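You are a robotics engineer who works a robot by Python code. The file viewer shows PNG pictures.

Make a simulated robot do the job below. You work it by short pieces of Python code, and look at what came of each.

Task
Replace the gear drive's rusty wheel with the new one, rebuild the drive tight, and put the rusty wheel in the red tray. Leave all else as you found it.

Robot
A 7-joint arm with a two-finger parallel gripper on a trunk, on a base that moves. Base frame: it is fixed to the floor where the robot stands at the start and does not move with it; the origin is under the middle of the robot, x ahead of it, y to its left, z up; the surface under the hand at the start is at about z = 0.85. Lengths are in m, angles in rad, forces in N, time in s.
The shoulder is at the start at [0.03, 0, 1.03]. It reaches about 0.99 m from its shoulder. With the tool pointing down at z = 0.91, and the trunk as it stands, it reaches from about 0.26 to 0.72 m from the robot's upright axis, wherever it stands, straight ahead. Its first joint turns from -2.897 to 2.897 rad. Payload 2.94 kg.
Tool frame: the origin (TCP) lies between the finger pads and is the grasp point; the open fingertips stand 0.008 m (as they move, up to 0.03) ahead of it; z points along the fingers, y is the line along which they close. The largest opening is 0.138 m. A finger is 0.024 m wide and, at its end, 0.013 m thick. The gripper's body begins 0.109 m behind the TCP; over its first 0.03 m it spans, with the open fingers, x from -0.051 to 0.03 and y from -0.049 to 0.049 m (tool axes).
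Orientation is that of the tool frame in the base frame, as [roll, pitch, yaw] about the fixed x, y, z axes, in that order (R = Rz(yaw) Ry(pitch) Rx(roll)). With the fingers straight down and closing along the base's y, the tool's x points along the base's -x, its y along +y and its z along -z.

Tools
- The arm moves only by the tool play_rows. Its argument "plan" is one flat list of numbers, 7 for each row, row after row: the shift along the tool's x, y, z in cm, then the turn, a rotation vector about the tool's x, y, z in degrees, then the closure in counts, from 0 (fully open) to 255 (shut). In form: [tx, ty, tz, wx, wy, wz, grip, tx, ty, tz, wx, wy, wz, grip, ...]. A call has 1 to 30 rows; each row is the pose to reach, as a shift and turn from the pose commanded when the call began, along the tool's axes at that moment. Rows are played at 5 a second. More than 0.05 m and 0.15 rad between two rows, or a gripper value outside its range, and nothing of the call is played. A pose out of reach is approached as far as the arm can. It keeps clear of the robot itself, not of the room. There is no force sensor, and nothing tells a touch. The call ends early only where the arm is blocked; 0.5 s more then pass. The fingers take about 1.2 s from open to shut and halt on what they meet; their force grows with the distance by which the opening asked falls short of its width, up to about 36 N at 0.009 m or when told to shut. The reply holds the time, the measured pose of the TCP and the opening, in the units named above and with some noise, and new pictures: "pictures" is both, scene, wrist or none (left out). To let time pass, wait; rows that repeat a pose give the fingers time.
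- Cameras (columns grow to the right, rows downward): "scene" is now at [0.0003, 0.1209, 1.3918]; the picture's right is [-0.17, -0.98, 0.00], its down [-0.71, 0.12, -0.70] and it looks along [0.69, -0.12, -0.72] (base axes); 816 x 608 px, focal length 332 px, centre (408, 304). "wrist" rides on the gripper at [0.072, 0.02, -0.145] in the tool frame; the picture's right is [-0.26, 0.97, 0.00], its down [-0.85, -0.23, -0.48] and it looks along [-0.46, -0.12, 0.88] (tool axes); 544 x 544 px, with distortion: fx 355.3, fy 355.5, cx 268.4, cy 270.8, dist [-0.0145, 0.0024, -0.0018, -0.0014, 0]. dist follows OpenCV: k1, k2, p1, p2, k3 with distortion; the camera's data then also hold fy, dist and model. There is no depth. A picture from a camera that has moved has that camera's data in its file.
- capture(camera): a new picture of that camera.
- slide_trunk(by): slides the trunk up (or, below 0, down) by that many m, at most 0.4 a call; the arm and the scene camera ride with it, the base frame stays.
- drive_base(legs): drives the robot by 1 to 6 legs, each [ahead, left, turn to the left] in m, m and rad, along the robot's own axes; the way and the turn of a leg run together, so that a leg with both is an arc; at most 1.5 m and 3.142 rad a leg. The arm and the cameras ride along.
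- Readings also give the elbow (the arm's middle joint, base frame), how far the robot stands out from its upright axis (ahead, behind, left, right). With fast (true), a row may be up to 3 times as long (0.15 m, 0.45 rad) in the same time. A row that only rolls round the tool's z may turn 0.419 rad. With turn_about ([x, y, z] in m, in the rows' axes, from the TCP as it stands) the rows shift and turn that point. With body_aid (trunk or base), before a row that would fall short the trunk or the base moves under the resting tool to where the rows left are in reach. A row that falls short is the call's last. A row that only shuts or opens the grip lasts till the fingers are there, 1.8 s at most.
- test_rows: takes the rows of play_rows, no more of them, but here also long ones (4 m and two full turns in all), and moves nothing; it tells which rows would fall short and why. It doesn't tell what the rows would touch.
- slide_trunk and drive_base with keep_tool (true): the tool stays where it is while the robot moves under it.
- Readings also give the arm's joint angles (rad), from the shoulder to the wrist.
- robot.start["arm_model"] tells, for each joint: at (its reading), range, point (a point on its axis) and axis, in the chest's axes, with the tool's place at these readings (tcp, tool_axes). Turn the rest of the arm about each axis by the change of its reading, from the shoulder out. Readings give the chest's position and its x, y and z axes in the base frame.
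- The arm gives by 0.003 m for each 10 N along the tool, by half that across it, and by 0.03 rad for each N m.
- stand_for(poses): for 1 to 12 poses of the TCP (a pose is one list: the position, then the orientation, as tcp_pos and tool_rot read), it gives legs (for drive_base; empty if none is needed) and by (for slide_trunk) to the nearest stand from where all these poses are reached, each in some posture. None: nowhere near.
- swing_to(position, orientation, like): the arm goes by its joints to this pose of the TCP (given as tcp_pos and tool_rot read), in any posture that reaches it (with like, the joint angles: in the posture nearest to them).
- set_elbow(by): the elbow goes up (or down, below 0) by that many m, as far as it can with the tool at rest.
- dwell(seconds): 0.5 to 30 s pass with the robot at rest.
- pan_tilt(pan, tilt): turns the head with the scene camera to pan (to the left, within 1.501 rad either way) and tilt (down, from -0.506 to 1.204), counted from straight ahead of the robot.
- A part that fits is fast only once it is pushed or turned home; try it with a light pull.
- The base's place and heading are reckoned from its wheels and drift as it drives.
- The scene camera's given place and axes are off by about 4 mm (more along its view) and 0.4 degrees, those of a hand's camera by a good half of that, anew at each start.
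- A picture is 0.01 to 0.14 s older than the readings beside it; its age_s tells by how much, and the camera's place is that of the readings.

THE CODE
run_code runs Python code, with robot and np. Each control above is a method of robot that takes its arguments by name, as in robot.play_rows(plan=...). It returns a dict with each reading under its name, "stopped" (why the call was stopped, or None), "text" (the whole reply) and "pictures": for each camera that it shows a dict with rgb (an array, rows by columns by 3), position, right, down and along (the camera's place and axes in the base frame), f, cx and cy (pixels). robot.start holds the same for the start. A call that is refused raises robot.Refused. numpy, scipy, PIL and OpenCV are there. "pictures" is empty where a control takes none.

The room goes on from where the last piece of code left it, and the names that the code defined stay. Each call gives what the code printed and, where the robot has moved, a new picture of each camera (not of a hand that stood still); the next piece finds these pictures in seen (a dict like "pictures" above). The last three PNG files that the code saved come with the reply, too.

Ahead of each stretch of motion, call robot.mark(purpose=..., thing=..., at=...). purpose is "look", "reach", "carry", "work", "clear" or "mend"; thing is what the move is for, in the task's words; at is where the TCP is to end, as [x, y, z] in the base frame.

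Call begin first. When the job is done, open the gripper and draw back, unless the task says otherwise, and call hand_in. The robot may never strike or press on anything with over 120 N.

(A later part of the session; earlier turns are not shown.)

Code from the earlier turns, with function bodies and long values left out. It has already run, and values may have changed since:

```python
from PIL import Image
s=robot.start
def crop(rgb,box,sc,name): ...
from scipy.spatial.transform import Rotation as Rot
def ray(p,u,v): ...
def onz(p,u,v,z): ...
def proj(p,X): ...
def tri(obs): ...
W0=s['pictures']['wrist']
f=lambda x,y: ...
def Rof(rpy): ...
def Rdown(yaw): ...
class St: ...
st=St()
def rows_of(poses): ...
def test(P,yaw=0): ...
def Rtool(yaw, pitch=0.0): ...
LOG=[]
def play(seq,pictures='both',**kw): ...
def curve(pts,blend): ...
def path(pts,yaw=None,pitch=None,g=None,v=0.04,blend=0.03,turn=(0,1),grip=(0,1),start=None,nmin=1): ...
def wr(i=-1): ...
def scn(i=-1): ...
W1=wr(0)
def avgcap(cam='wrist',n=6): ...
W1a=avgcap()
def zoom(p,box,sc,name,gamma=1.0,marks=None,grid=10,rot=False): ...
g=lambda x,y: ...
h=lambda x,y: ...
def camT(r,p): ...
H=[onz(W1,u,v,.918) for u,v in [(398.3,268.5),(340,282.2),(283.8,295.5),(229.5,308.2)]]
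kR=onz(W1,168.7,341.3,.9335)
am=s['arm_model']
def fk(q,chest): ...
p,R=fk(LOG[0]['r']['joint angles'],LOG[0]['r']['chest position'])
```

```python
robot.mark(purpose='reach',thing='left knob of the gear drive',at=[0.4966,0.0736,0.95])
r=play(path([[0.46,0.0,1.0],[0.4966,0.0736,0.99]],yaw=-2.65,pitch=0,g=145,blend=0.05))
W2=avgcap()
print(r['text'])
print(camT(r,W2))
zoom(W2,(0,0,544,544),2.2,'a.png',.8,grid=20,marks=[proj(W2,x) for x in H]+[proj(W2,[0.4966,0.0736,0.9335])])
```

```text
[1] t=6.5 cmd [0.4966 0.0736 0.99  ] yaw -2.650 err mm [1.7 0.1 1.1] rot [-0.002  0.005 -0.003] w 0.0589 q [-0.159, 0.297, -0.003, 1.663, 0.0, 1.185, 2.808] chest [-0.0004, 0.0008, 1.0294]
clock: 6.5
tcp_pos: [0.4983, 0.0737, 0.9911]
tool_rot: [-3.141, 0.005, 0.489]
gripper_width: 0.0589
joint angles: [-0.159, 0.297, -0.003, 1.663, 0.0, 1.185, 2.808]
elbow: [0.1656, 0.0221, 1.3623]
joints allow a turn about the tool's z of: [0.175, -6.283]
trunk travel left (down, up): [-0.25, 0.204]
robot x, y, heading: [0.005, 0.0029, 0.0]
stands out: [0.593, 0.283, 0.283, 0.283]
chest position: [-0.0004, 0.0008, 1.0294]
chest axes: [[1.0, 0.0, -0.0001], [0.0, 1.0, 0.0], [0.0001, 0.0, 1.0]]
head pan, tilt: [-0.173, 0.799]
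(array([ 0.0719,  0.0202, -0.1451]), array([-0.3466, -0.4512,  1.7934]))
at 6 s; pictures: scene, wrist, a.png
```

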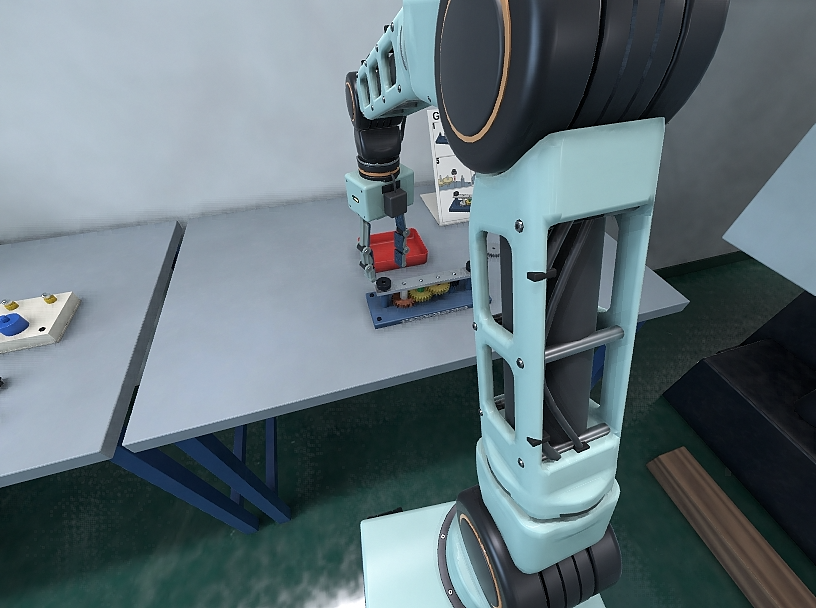

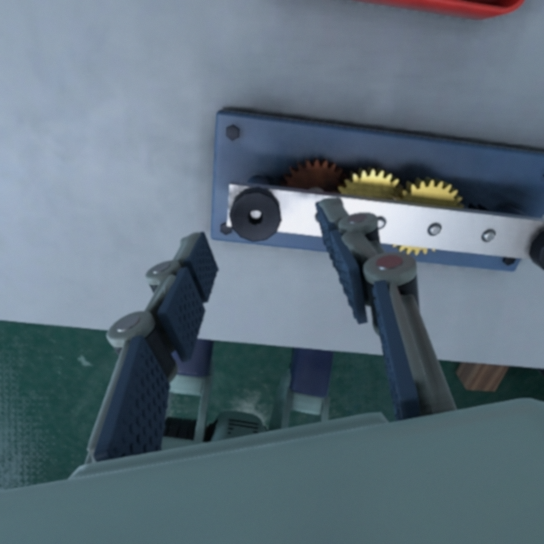

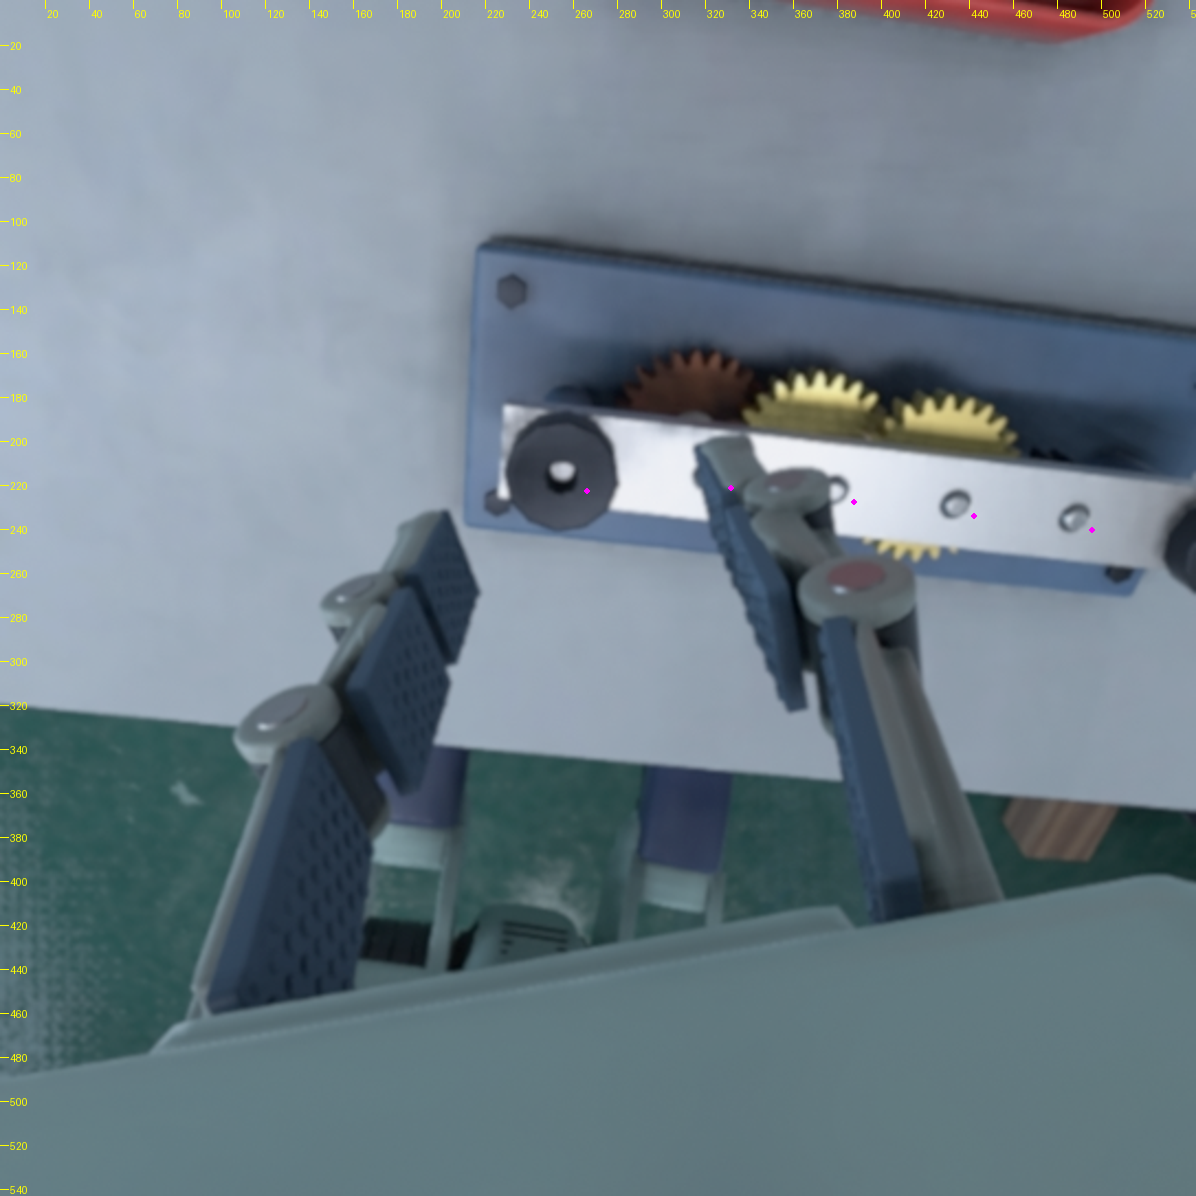

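```python
zoom(W2,(170,95,340,275),6.5,'a.png',.7)
zoom(W2,(360,150,544,290),6.5,'b.png',.8)
zoom(W0,(335,220,460,320),9,'c.png',.7)
```

```text
at 6 s; pictures: a.png, b.png, c.png
```

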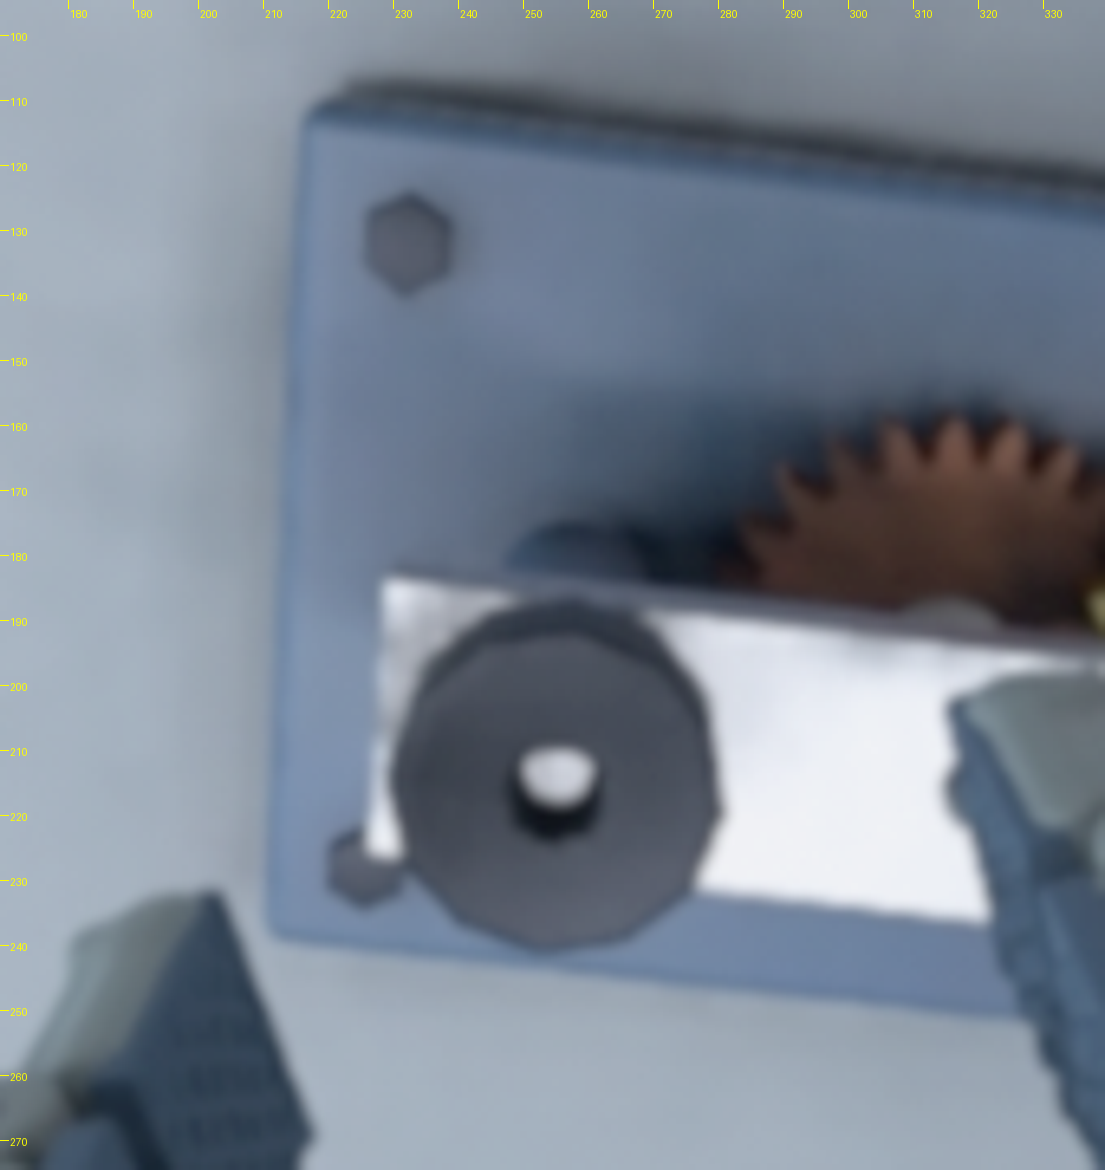

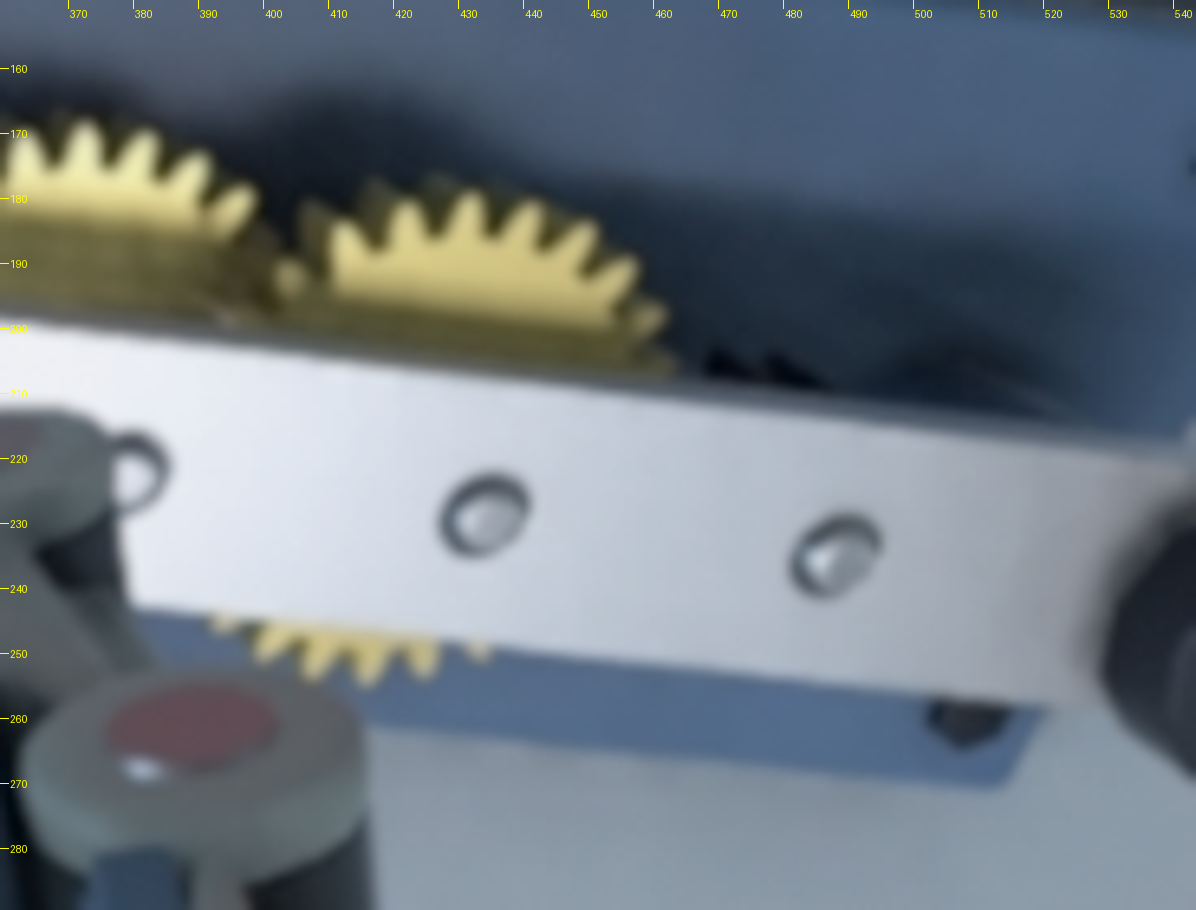

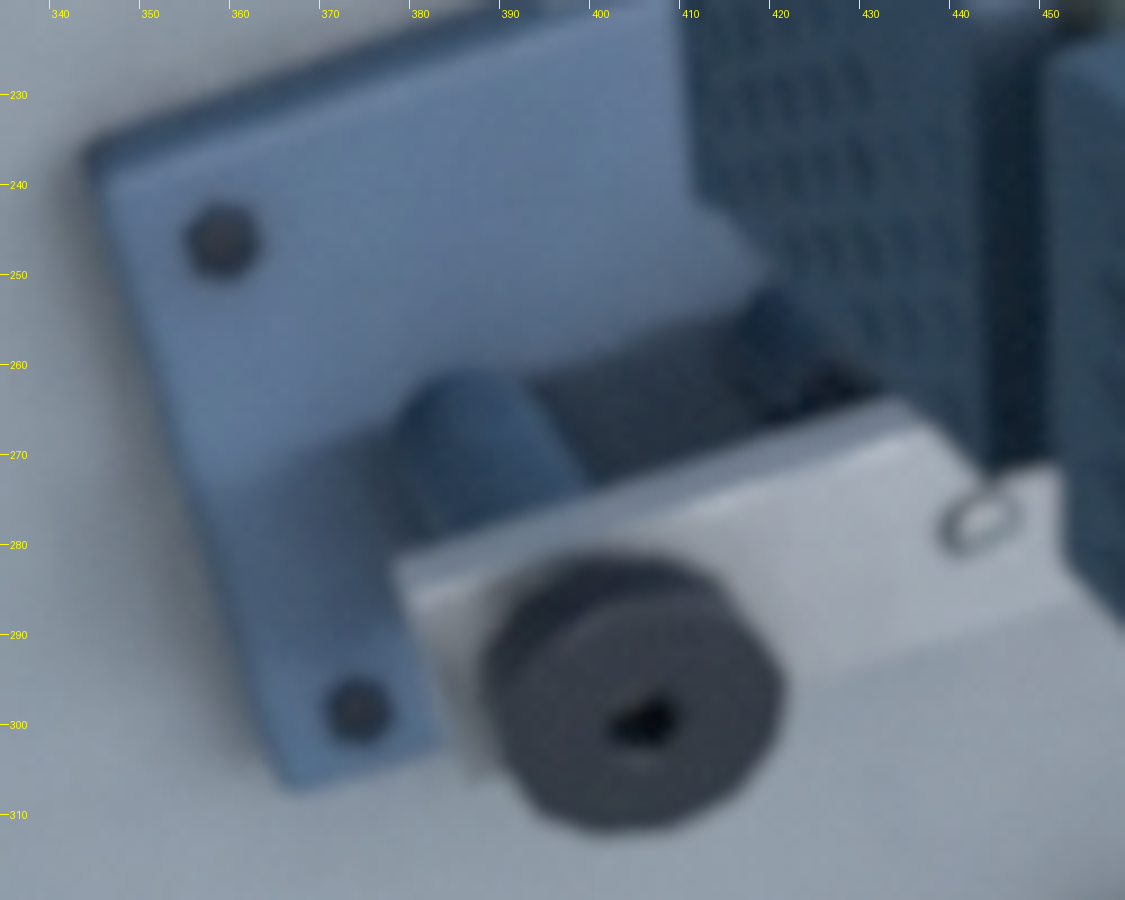

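```python
tn=np.array([0.072,0.02,-0.145])
def cmp(r,p,cmd=None):
    pf,Rf=fk(r['joint angles'],r['chest position'])
    Rc=Rot.from_matrix(np.stack([p['right'],p['down'],p['along']],1))
    print('fk-read',np.round((pf-r['tcp_pos'])*1e3,1),np.round((Rf*Rof(r['tool_rot']).inv()).as_rotvec()*1e3,1),'cam in fk tool',Rf.inv().apply(p['position']-pf),(Rf.inv()*Rc).as_rotvec(), '' if cmd is None else np.round((pf-cmd)*1e3,1))
cmp(s,W0);cmp(LOG[0]['r'],W1,LOG[0]['p']);cmp(LOG[1]['r'],W2,LOG[1]['p'])
r=robot.dwell(seconds=0.5); p=robot.capture(camera='wrist')['pictures']['wrist']; print(r['tcp_pos'],r['tool_rot'],r['joint angles'],p['position'],p['along'],W2['position'],W2['along']); cmp(r,p,LOG[1]['p'])
```

```text
fk-read [ 0.3  0.8 -0. ] [-1.4  0.6 -0.6] cam in fk tool [ 0.07    0.0181 -0.1451] [-0.3473 -0.4532  1.7927] 
fk-read [-0.6  0.3 -0.3] [ 2.5  0.5 -0.6] cam in fk tool [ 0.0707  0.017  -0.1457] [-0.3473 -0.4562  1.7936] [ 0.6  1.4 -0.8]
fk-read [-0.6  0.8 -0.7] [ 0.4 -1.4  0.8] cam in fk tool [ 0.0722  0.0212 -0.1456] [-0.3476 -0.4528  1.7939] [1.1 0.9 0.4]
[0.4982, 0.0735, 0.991] [-3.141, 0.005, 0.493] [-0.159, 0.297, -0.003, 1.663, 0.0, 1.185, 2.805] [0.5717 0.0899 1.1357] [-0.4658 -0.1094 -0.8781] [0.5719 0.0899 1.1358] [-0.4659 -0.1079 -0.8782]
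fk-read [-0.5  1.  -0.6] [ 0.4 -1.4 -0.2] cam in fk tool [ 0.072   0.0214 -0.1455] [-0.3477 -0.4529  1.7936] [1.1 0.9 0.4]
at 7 s; pictures: scene, wrist
```

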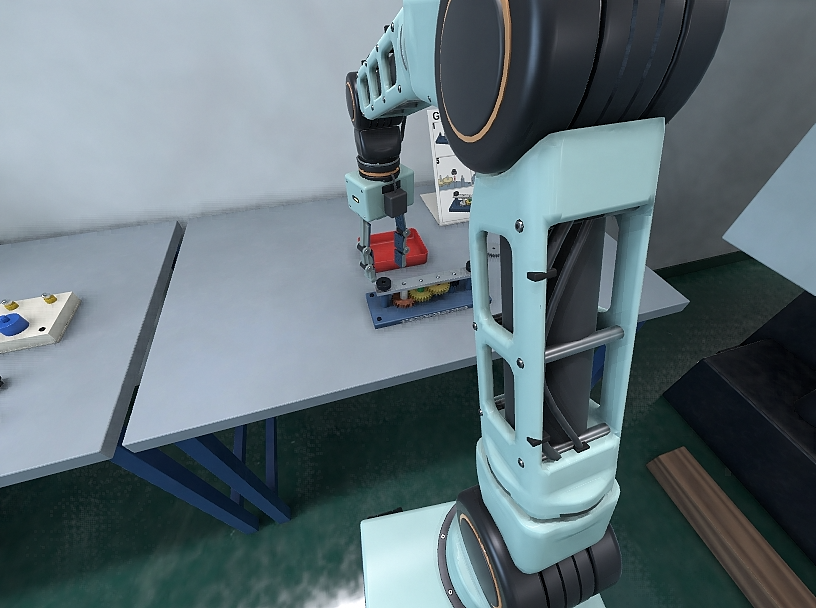

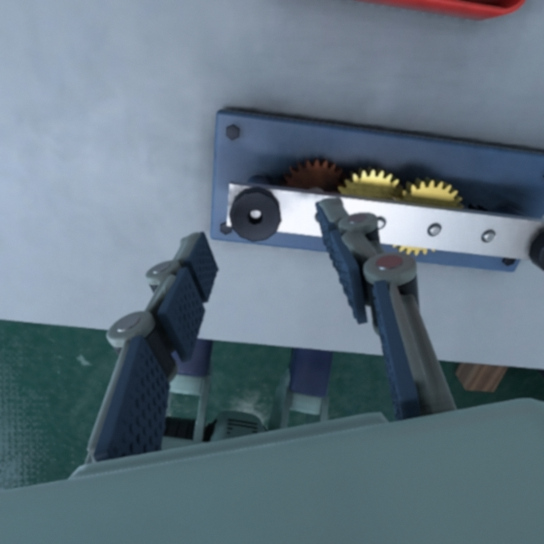

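```python
def mosaic(items,name,cols=2):
    ims=[]
    for it in items:
        zoom(it[0],it[1],it[2],'_t.png',*it[3:]); ims.append(Image.open('_t.png').copy())
    w=max(i.width for i in ims);h=max(i.height for i in ims); rows=(len(ims)+cols-1)//cols
    M=Image.new('RGB',(w*cols+4*(cols-1),h*rows+4*(rows-1)))
    for k,i in enumerate(ims): M.paste(i,((k%cols)*(w+4),(k//cols)*(h+4)))
    import os; os.remove('_t.png'); M.save(name)
mosaic([(W0,(70,255,160,365),6,.7),(W0,(395,175,485,285),6,.7),(W2,(160,220,250,330),6,.7),(W2,(300,190,390,300),6,.7)],'a.png')
```

```text
at 7 s; pictures: a.png
```

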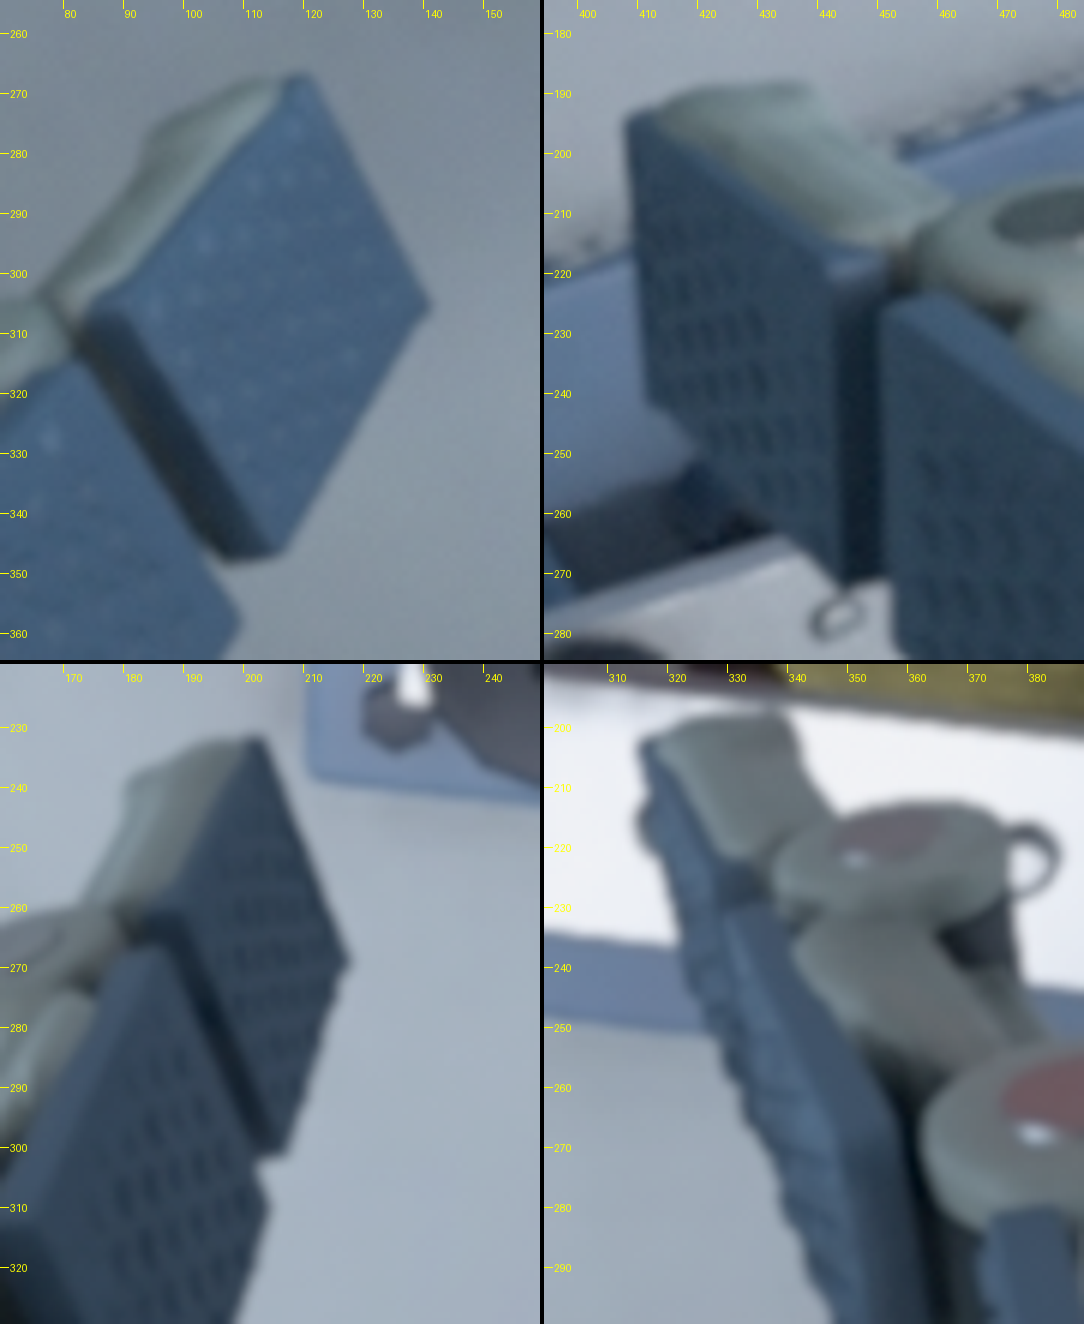

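```python
from scipy.optimize import least_squares
KW=dict(f=W0['f'],fy=W0['fy'],cx=W0['cx'],cy=W0['cy'],dist=W0['dist'])
Rn=Rot.from_rotvec([-0.3472,-0.4533,1.7936])
def mkcam(p,R,t,Rc,rgb=None):
    M=(R*Rc).as_matrix(); d=dict(KW); d.update(position=p+R.apply(t),right=M[:,0],down=M[:,1],along=M[:,2],rgb=rgb); return d
VIEWS={'0':s,'1':LOG[0]['r'],'2':LOG[1]['r']}
OBS=[('bFR','0',359.2,246.5),('bFR','1',126.3,243),('bFR','2',508.2,259.3),('bFL','1',474.6,148.9),('bFL','2',225.7,228.3),('bBL','2',232.5,132),('bBR','0',374.2,298.6),
('h4','0',443.4,277.3),('h4','1',230,308.6),('h4','2',488.1,235),('h3','1',284.3,295.8),('h3','2',434.1,228.7),('h2','1',340.5,282.6),('h2','2',378.7,222.2),('h1','1',399,268.7),
('new','0',313.0,369.8),('new','1',121.5,363.2),('kR','0',405.7,298.6),('kR','1',169,341.5),('kL','2',254.9,216.6)]
PADS=[(0.138,[(-1,1,0,121,266.2),(-1,-1,0,141.7,305.3),(-1,1,1,91.5,306.5),(-1,-1,1,116.5,346.5),(1,1,0,407.8,193.2),(1,-1,0,411.2,242),(1,1,1,442.3,220),(1,-1,1,443.7,272.5)]),
(0.0589,[(-1,1,0,203,231),(-1,-1,0,218.3,269),(-1,1,1,188.5,261),(-1,-1,1,207.5,301.5),(1,1,0,315,202)])]
# drive model: origin (x,y), yaw; u along the axle row (to the left), w ahead
def model(m):
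    x,y,a,pitch,kd,zb,zh,zk,bu,bw=m[:10]
    U=np.array([-np.sin(a),np.cos(a),0]);Wd=np.array([np.cos(a),np.sin(a),0]);O=np.array([x,y,0]);Z=np.array([0,0,1.])
    P={'h%d'%(i+1):O+U*pitch*(1.5-i)+Z*zh for i in range(4)}
    P['kL']=O+U*(kd+m[13])+Z*zk;P['kR']=O-U*(kd-m[13])+Z*zk
    for n,su,sw in [('bFL',1,-1),('bFR',-1,-1),('bBL',1,1),('bBR',-1,1)]: P[n]=O+U*(su*bu+m[14])+Wd*sw*bw+Z*zb
    P['new']=np.array(m[10:13]); return P
m0=np.array([.507,-.0247,.105,.0375,.099,.865,.918,.9335,.123,.037,.6557,-.2364,.8595,0,0])
def BA(usepads=True,verbose=True,sp=0.0007,sr=0.0015):
    vk=list(VIEWS); nv=len(vk); npad=len(PADS)
    def un(x):
        t=tn+x[:3];Rc=Rn*Rot.from_rotvec(x[3:6]);m=x[6:21];pv=x[21:21+6*nv].reshape(nv,6);pd=x[21+6*nv:]
        cams={k:mkcam(np.array(VIEWS[k]['tcp_pos'])+pv[i,:3],Rot.from_rotvec(pv[i,3:])*Rof(VIEWS[k]['tool_rot']),t,Rc) for i,k in enumerate(vk)}
        return t,Rc,m,pv,pd,cams
    def res(x):
        t,Rc,m,pv,pd,cams=un(x);P=model(m);o=[]
        for n,k,u,v in OBS: o+=list((proj(cams[k],P[n])[0]-[u,v])/0.5)
        ct=mkcam(np.zeros(3),Rot.identity(),t,Rc)
        for j,(w,L) in enumerate(PADS):
            for sy,sx,root,u,v in L: o+=list((proj(ct,[sx*pd[0],sy*(w/2+pd[2]),pd[3+j]-root*pd[1]])[0]-[u,v])/(0.8 if usepads else 100))
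        o+=list(x[:3]/0.002)+list(x[3:6]/0.004)+list((pv/np.array([sp]*3+[sr]*3)).ravel())+[pd[2]/0.0005,(pd[3]-0.008)/0.001,m[13]/0.003,m[14]/0.003]
        return np.array(o)
    x0=np.r_[np.zeros(6),m0,np.zeros(6*nv),0.011,0.025,0,[0.008]+[0.027]*(npad-1)]
    sol=least_squares(res,x0,x_scale=0.001); t,Rc,m,pv,pd,cams=un(sol.x)
    sd=np.sqrt(np.diag(np.linalg.pinv(sol.jac.T@sol.jac)))
    if verbose:
        print('cost',sol.cost,'t',t,'dr',sol.x[3:6],'sd',sd[:6]);print('m',m,'\nsd',sd[6:21]);print('pv',np.round(pv*1e3,1));print('pads',pd); print(np.round(sol.fun[:2*len(OBS)+2*sum(len(L) for w,L in PADS)],1))
    return t,Rc,m,cams
t1,Rc1,m1,c1=BA(False); print(model(m1)['kL'])
tc,Rcc,mm,cams=BA(True); print(model(mm))
```

```text
cost 2.9766596809206676 t [ 0.0719  0.0204 -0.1457] dr [0.0002 0.0038 0.0043] sd [0.0012 0.0008 0.0018 0.0027 0.0027 0.003 ]
m [ 0.5082 -0.0202  0.1021  0.0381  0.1005  0.8649  0.9164  0.9316  0.1223  0.0371  0.6586 -0.2338  0.8565  0.0002  0.0001] 
sd [0.0006 0.0005 0.0039 0.0003 0.0007 0.0024 0.0022 0.0022 0.0008 0.0003 0.002  0.0017 0.0029 0.0003 0.0002]
pv [[ 0.3  0.   0.1  0.2 -0.1 -0.3]
 [-0.3 -0.   0.1  0.3  0.  -0.2]
 [ 0.  -0.  -0.3 -0.2 -0.1  0.3]]
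pads [0.0117 0.0332 0.     0.008  0.0289]
[ 0.3 -0.5 -0.1 -0.4  0.6 -0.1  0.2  0.   0.4 -0.1 -0.2  0.1  0.3 -0.1 -0.5  0.2 -0.1  0.1 -0.6 -0.2 -0.2  0.2 -0.2  0.1  0.1 -0.   0.1  0.4  0.1  0.  -0.1
 -0.1  0.1  0.1  0.2  0.7 -0.  -0.2  0.  -0.2  0.   0.   0.   0.   0.   0.   0.   0.   0.   0.   0.  -0.  -0.   0.  -0.   0.   0.   0.   0.   0.   0.1 -0.
  0.   0.  -0.   0. ]
[0.498  0.08   0.9316]
cost 25.950116033231037 t [ 0.071   0.0207 -0.1465] dr [0.0003 0.0039 0.0021] sd [0.0005 0.0004 0.001  0.0024 0.0021 0.0014]
m [ 0.5081 -0.0201  0.1044  0.038   0.1001  0.8665  0.9178  0.933   0.1219  0.037   0.6582 -0.2328  0.8584  0.0001  0.    ] 
sd [0.0005 0.0005 0.0024 0.0002 0.0004 0.0013 0.0011 0.0011 0.0005 0.0002 0.0019 0.0012 0.0019 0.0003 0.0002]
pv [[ 0.3  0.1  0.2  0.4 -0.1 -0.2]
 [-0.3 -0.3  0.1  0.5  0.  -0.4]
 [-0.   0.2 -0.3 -0.3 -0.1  0.3]]
pads [0.0115 0.0339 0.0008 0.0082 0.0283]
[ 0.3 -0.5 -0.  -0.5  0.8 -0.1  0.2 -0.   0.5 -0.2 -0.2  0.   0.4 -0.1 -0.5  0.2 -0.2  0.1 -0.7 -0.2 -0.3  0.3 -0.3  0.1  0.   0.1 -0.1  0.4  0.1  0.2 -0.1
 -0.1  0.1  0.1  0.2  0.7 -0.  -0.3  0.  -0.2 -0.5  0.8 -1.3 -0.9 -1.  -1.3  0.2  1.6  0.4  0.1  1.1 -3.3 -1.6 -0.1 -0.7  1.7 -0.1  0.7 -1.3 -0.3  3.  -0.6
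  1.4  1.3  0.7  0.2]
{'h1': array([0.5021, 0.0365, 0.9178]), 'h2': array([ 0.5061, -0.0012,  0.9178]), 'h3': array([ 0.51  , -0.039 ,  0.9178]), 'h4': array([ 0.514 , -0.0767,  0.9178]), 'kL': array([0.4976, 0.0796, 0.933 ]), 'kR': array([ 0.5185, -0.1195,  0.933 ]), 'bFL': array([0.4586, 0.0973, 0.8665]), 'bFR': array([ 0.484 , -0.1451,  0.8665]), 'bBL': array([0.5321, 0.105 , 0.8665]), 'bBR': array([ 0.5575, -0.1374,  0.8665]), 'new': array([ 0.6582, -0.2328,  0.8584])}
at 7 s; pictures: none, as the robot has not moved
```

```python
PM=model(mm); c2=cams['2']; c1=cams['1']
for uv in [(280.5,219.5),(275.5,231),(266,238.7),(253,241.3),(240.5,236.5),(229.5,214)]:
    d=onz(c2,*uv,.933)-PM['kL']; print(round(np.hypot(*d[:2])*1e3,1),round(np.degrees(np.arctan2(d[1],d[0]))%30,1))
def zon(c,xy,u,v):
    o,d=ray(c,u,v); A=np.stack([d,[0,0,-1.]],1); x=np.linalg.lstsq(A,np.r_[xy,0]-o,rcond=None)[0]; return x[1]
e=onz(c1,169,328.7,.933); print(e,zon(c1,e[:2],170,316))
e=onz(c1,250,290.5,.9178); print('bridge',e,zon(c1,e[:2],250,281.5))
A=mm[2]; U=np.array([-np.sin(A),np.cos(A),0]); Wd=np.array([np.cos(A),np.sin(A),0]); O=np.array([mm[0],mm[1],0])
def uw(X): return np.round(np.array([(X-O)@U,(X-O)@Wd,X[2]])*1e3,1)
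print('bridge corners',uw(onz(c2,228.5,183.5,.9178)),uw(onz(c2,226,226,.9178)),uw(onz(c1,138,316,.9178)))
print('hole',[uw(onz(c2,*uv,.9178)) for uv in [(427,229.5),(441.2,228),(434,222),(434,235.5)]])
print('knob hole',[uw(onz(c2,*uv,.933)) for uv in [(247.7,216.5),(262,216.5),(255,209.3),(255,223.7)]])
print('base',uw(onz(c2,216,112,.862)),uw(onz(c2,210,239,.862)),uw(onz(c2,514,271,.862)))
```

```text
15.6 5.7
15.7 5.9
16.0 7.4
16.4 7.6
15.9 7.7
15.3 6.9
[ 0.5043 -0.1143  0.933 ] 0.9231742467720789
bridge [ 0.4986 -0.0599  0.9178] 0.9101670939923742
bridge corners [118.5  13.9 917.8] [118.2 -14.3 917.8] [-116.6  -14.8  917.8]
hole [array([-14.5,  -1.1, 917.8]), array([-23.7,   1.1, 917.8]), array([-17.4,   4.6, 917.8]), array([-20.7,  -4.7, 917.8])]
knob hole [array([104.5,  -0.5, 933. ]), array([ 96. ,   0.5, 933. ]), array([100.6,   4.5, 933. ]), array([ 99.7,  -4.6, 933. ])]
base [134.8  48.3 862. ] [134.9 -50.1 862. ] [-135.8  -49.5  862. ]
at 7 s; pictures: none, as the robot has not moved
```

```python
def rebase(rot=False,k=1.0,r=None):
    r=r or st.r
    st.p=st.p+k*(np.array(r['tcp_pos'])-st.p)
    if rot:
        e=(Rof(r['tool_rot'])*st.R.inv()).as_rotvec(); e[2]=0; st.R=Rot.from_rotvec(k*e)*st.R
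def cam(r=None,pic=None):
    r=r or st.r; pic=pic or r['pictures'].get('wrist')
    return mkcam(np.array(r['tcp_pos']),Rof(r['tool_rot']),tc,Rcc,None if pic is None else pic['rgb'])
def G(w): return float(np.clip(255*(1-w/0.1365),0,255))
def hold(g,n=1): return [(st.p.copy(),st.yaw,st.pitch,g)]*n
rebase(rot=True,k=0.9)
kL=PM['kL'].copy()
seq=path([[kL[0],kL[1],0.975],[kL[0],kL[1],0.9515]],yaw=-2.775,g=G(0.05),v=0.015,blend=0.01,turn=(0,.7))
r=play(seq)
c=cam(pic=avgcap()); 
def ring(X,rad,n=60):
    a=np.linspace(0,2*np.pi,n,endpoint=False); return np.array(X)+np.stack([rad*np.cos(a),rad*np.sin(a),0*a],1)
def tool_pt(x,r=None):
    r=r or st.r; return np.array(r['tcp_pos'])+Rof(r['tool_rot']).apply(x)
zoom(c,(170,170,380,350),5.5,'a.png',.7,marks=[proj(c,ring(kL,.0158)),proj(c,kL),proj(c,tool_pt([0,0,r['tcp_pos'][2]-.933]))])
```

```text
[2] t=8.6 cmd [0.4976 0.0796 0.9515] yaw -2.775 err mm [ 0.5 -0.6 -0.9] rot [ 0.004 -0.001 -0.003] w 0.0505 q [-0.183, 0.33, -0.023, 1.737, 0.012, 1.073, 2.936] chest [-0.0004, 0.0008, 1.0294]
at 9 s; pictures: scene, wrist, a.png
```

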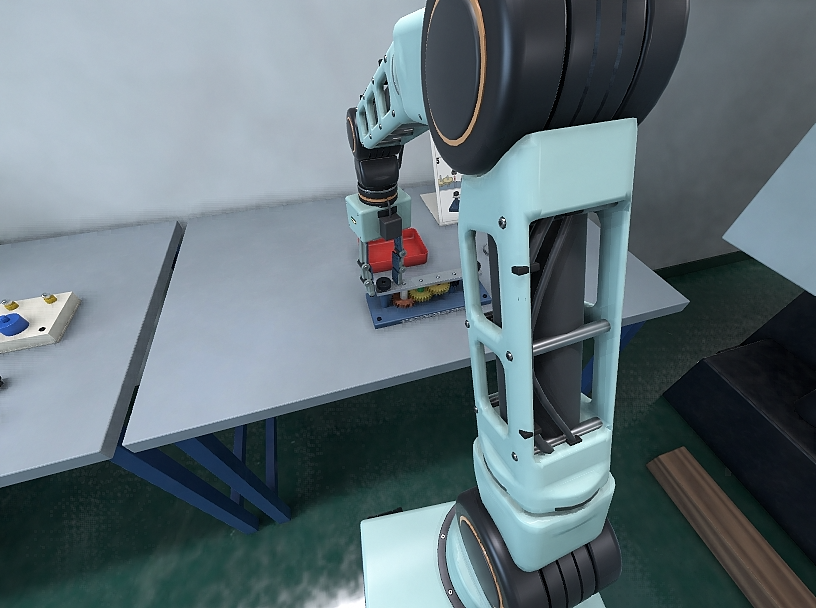

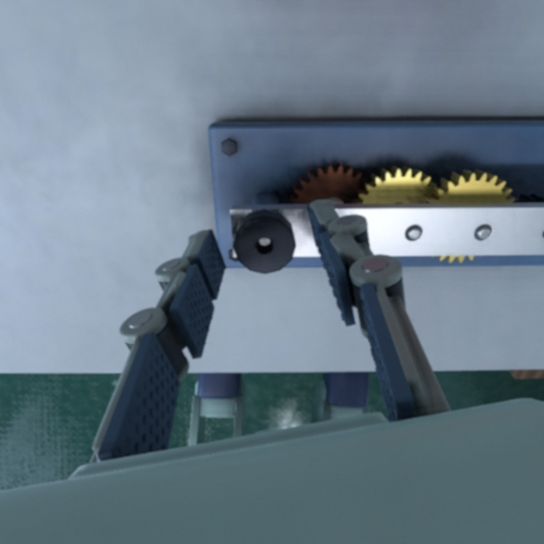

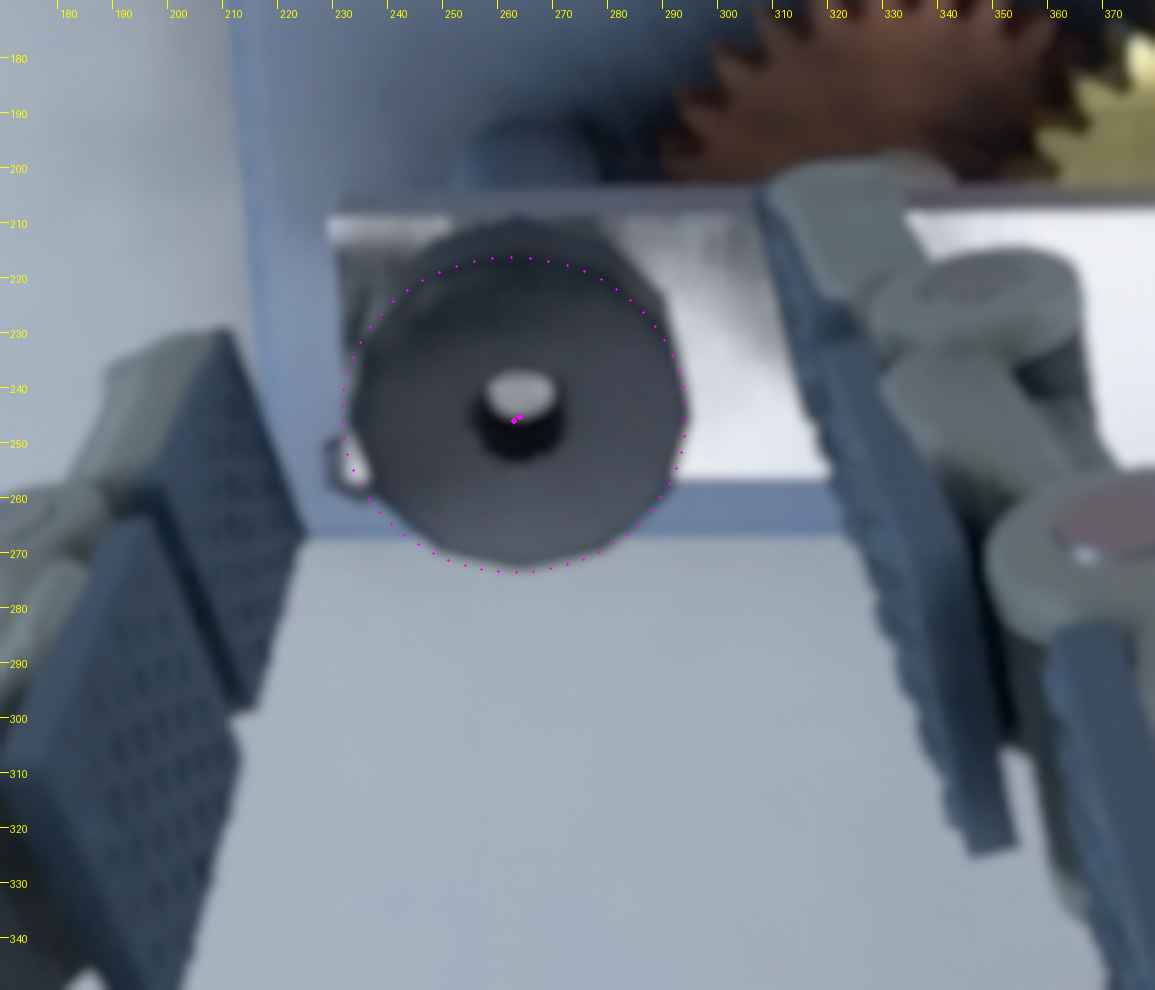

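```python
robot.mark(purpose='work',thing='left knob of the gear drive',at=list(map(float,st.p+[0,0,0.003])))
r=play(hold(G(0.018)))
ca=cam(pic=avgcap())
r=play(path([st.p+[0,0,0.0035]],nmin=2))
cb=cam(pic=avgcap())
mosaic([(ca,(200,180,340,310),5,.7),(cb,(200,180,340,310),5,.7)],'a.png')
```

```text
[3] t=9.3 cmd [0.4976 0.0796 0.9515] yaw -2.775 err mm [-0.9 -0.3 -0.9] rot [ 0.003 -0.001 -0.003] w 0.0307 q [-0.185, 0.332, -0.023, 1.735, 0.01, 1.073, 2.937] chest [-0.0003, 0.0007, 1.0294]
[4] t=9.9 cmd [0.4976 0.0796 0.955 ] yaw -2.775 err mm [-0.9 -0.3 -4.4] rot [ 0.003 -0.001 -0.003] w 0.0307 q [-0.185, 0.328, -0.023, 1.738, 0.01, 1.073, 2.937] chest [0.0006, -0.0005, 1.0297]
at 10 s; pictures: scene, wrist, a.png
```

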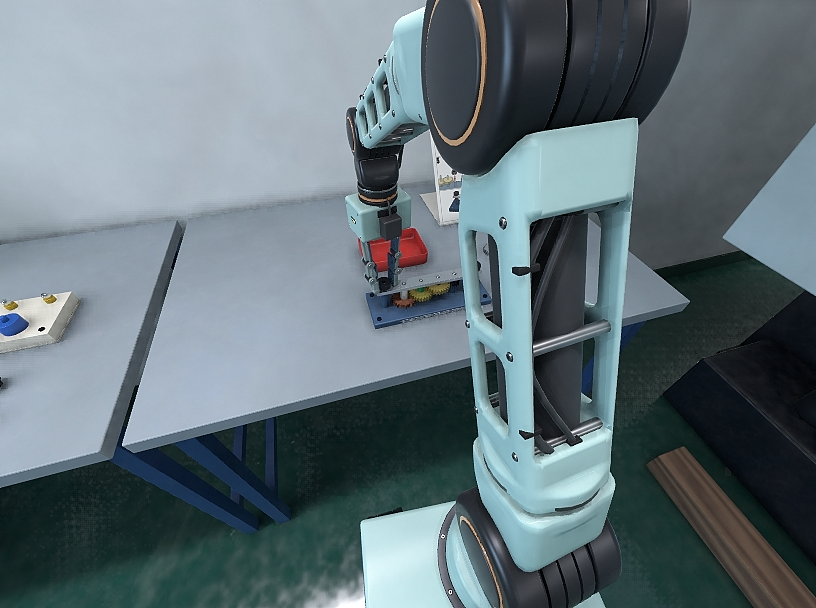

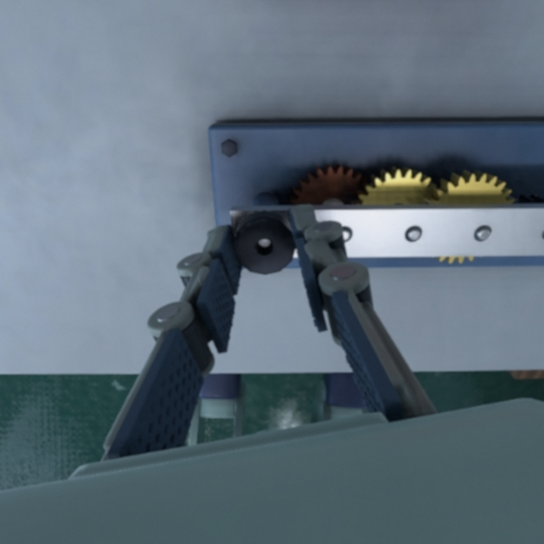

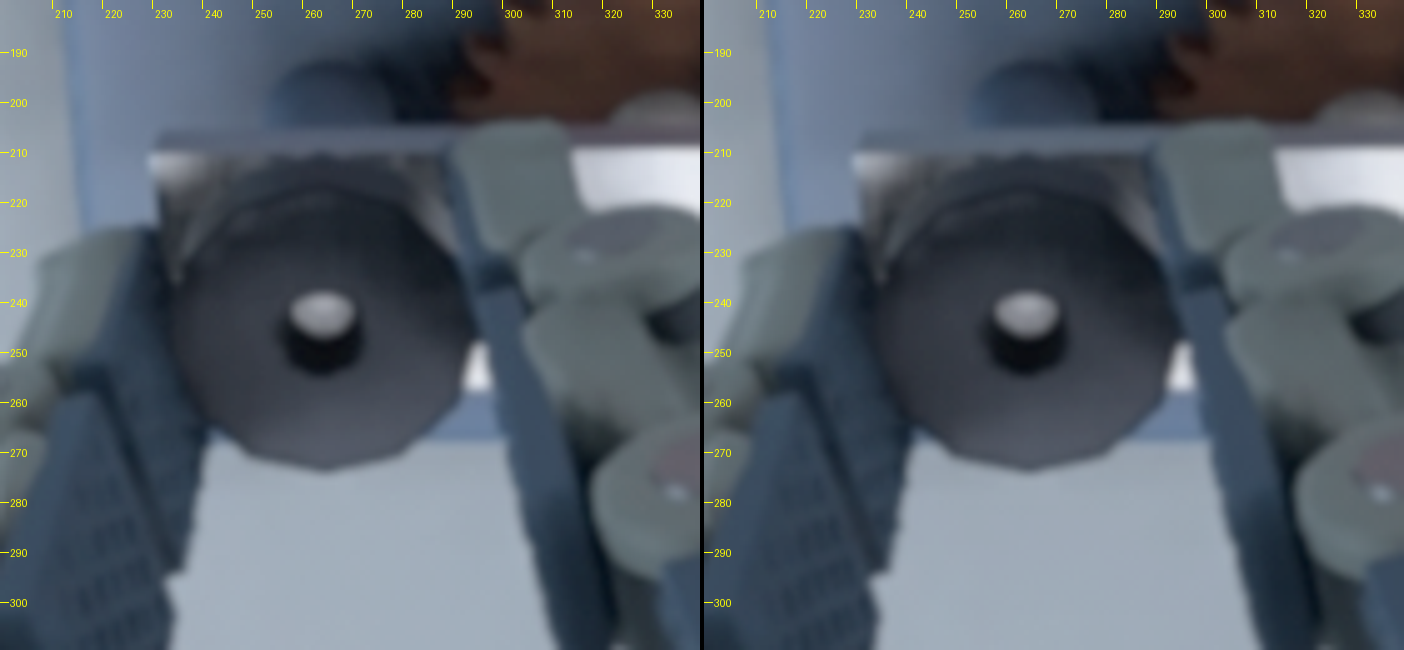

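```python
def roll(dyaw,step=0.38,start=None,g=None):
    p0,y0,t0,g0=start if start is not None else (st.p.copy(),st.yaw,st.pitch,st.g)
    n=int(np.ceil(abs(dyaw)/step)); return [(p0,y0+dyaw*k/n,t0,g0 if g is None else g) for k in range(1,n+1)]
seq=[(st.p-[0,0,0.002],st.yaw+0.1,0,st.g)]
seq+=roll(np.pi/2-0.1,step=0.3,start=seq[-1])
robot.mark(purpose='work',thing='left knob of the gear drive (unscrew)',at=list(map(float,seq[-1][0])))
r=play(seq)
cb=cam(pic=avgcap())
mosaic([(ca,(200,180,340,310),5,.7),(cb,(200,180,340,310),5,.7)],'a.png')
```

```text
[5] t=11.7 cmd [0.4976 0.0796 0.953 ] yaw -1.204 err mm [-1.  -0.3 -2.1] rot [ 0.001 -0.002  0.003] w 0.0307 q [0.038, 0.337, 0.253, 1.737, -0.091, 1.077, 1.445] chest [0.0001, -0.0005, 1.0297]
at 12 s; pictures: scene, wrist, a.png
```

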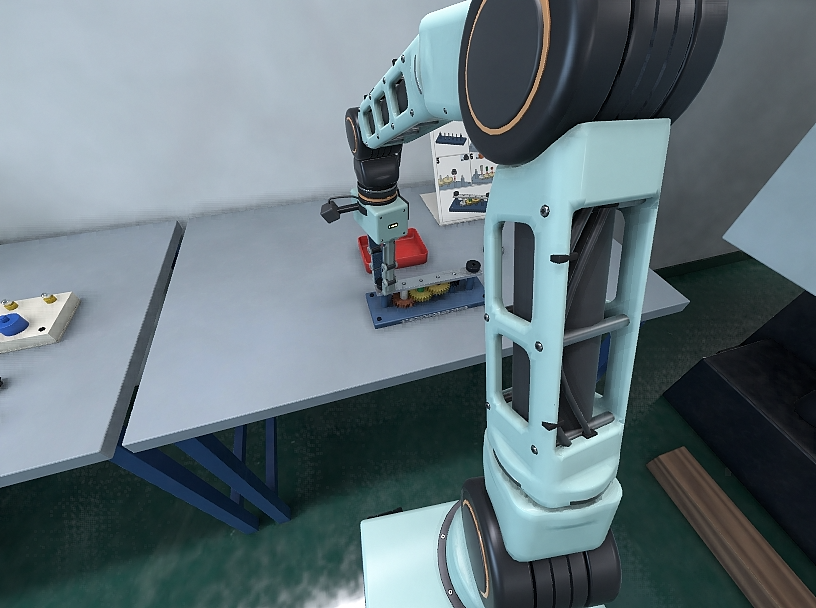

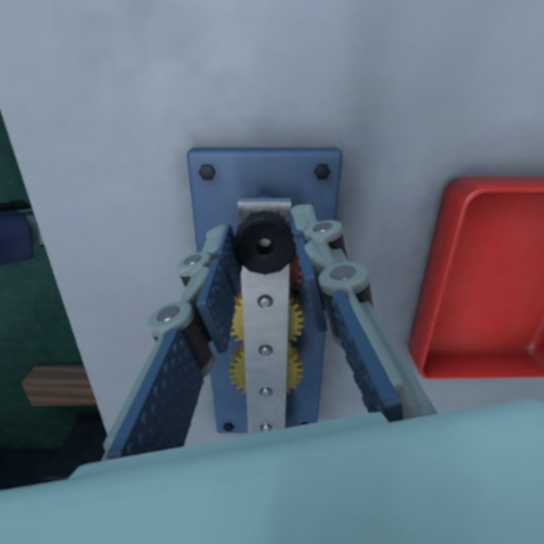

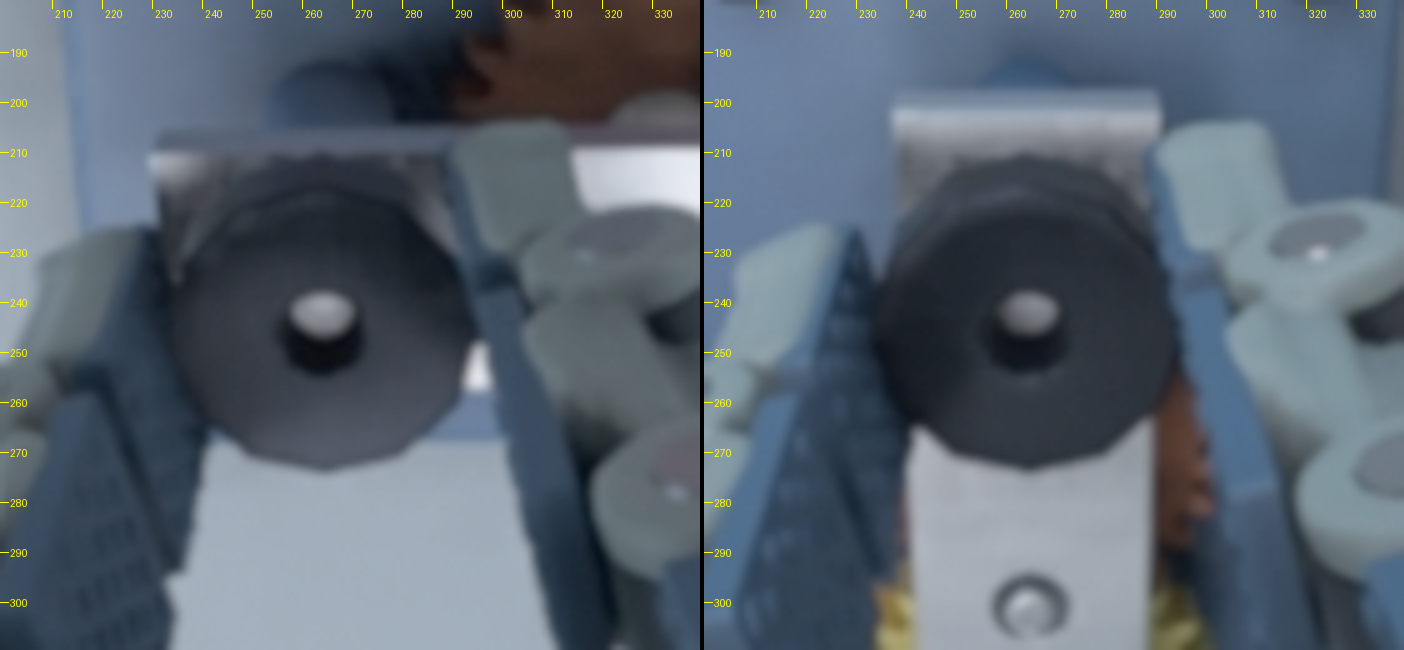

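```python
CAL={'3':(LOG[3]['r'],ca),'5':(LOG[5]['r'],cb)}
print(r['text'])
r=play(roll(np.radians(120)))
cc=cam(pic=avgcap()); CAL['6']=(r,cc)
r=play(roll(np.radians(120)))
cd=cam(pic=avgcap()); CAL['7']=(r,cd)
print(r['text'])
mosaic([(cc,(200,180,340,310),5,.7),(cd,(200,180,340,310),5,.7)],'a.png')
```

```text
clock: 11.7
tcp_pos: [0.4966, 0.0793, 0.9509]
tool_rot: [3.139, 0.0, 1.94]
gripper_width: 0.0307
joint angles: [0.038, 0.337, 0.253, 1.737, -0.091, 1.077, 1.445]
elbow: [0.1854, 0.003, 1.3589]
joints allow a turn about the tool's z of: [1.745, -5.236]
trunk travel left (down, up): [-0.25, 0.204]
robot x, y, heading: [0.005, 0.0029, 0.0]
stands out: [0.552, 0.283, 0.283, 0.283]
chest position: [0.0001, -0.0005, 1.0297]
chest axes: [[1.0, 0.0, -0.0005], [0.0, 1.0, 0.0001], [0.0005, -0.0001, 1.0]]
head pan, tilt: [-0.173, 0.799]
[6] t=13.3 cmd [0.4976 0.0796 0.953 ] yaw 0.890 err mm [ 0.8 -0.4 -0.3] rot [ 0.004 -0.004  0.003] w 0.0307 q [0.335, 0.386, 0.63, 1.737, -0.248, 1.096, -0.52] chest [0.0002, -0.0006, 1.0296]
[7] t=14.9 cmd [0.4976 0.0796 0.953 ] yaw 2.985 err mm [ 0.9 -0.3  0.2] rot [-0.    -0.005  0.001] w 0.0307 q [0.635, 0.545, 1.086, 1.738, -0.522, 1.176, -2.389] chest [-0.0007, -0.0011, 1.0296]
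clock: 14.9
tcp_pos: [0.4985, 0.0793, 0.9532]
tool_rot: [-3.141, -0.005, -0.156]
gripper_width: 0.0307
joint angles: [0.635, 0.545, 1.086, 1.738, -0.522, 1.176, -2.389]
elbow: [0.2067, -0.0965, 1.3292]
joints allow a turn about the tool's z of: [5.934, -1.047]
trunk travel left (down, up): [-0.25, 0.204]
robot x, y, heading: [0.005, 0.0029, 0.0]
stands out: [0.59, 0.283, 0.283, 0.283]
chest position: [-0.0007, -0.0011, 1.0296]
chest axes: [[1.0, 0.0, -0.0003], [0.0, 1.0, 0.0003], [0.0003, -0.0003, 1.0]]
head pan, tilt: [-0.173, 0.799]
at 15 s; pictures: scene, wrist, a.png
```

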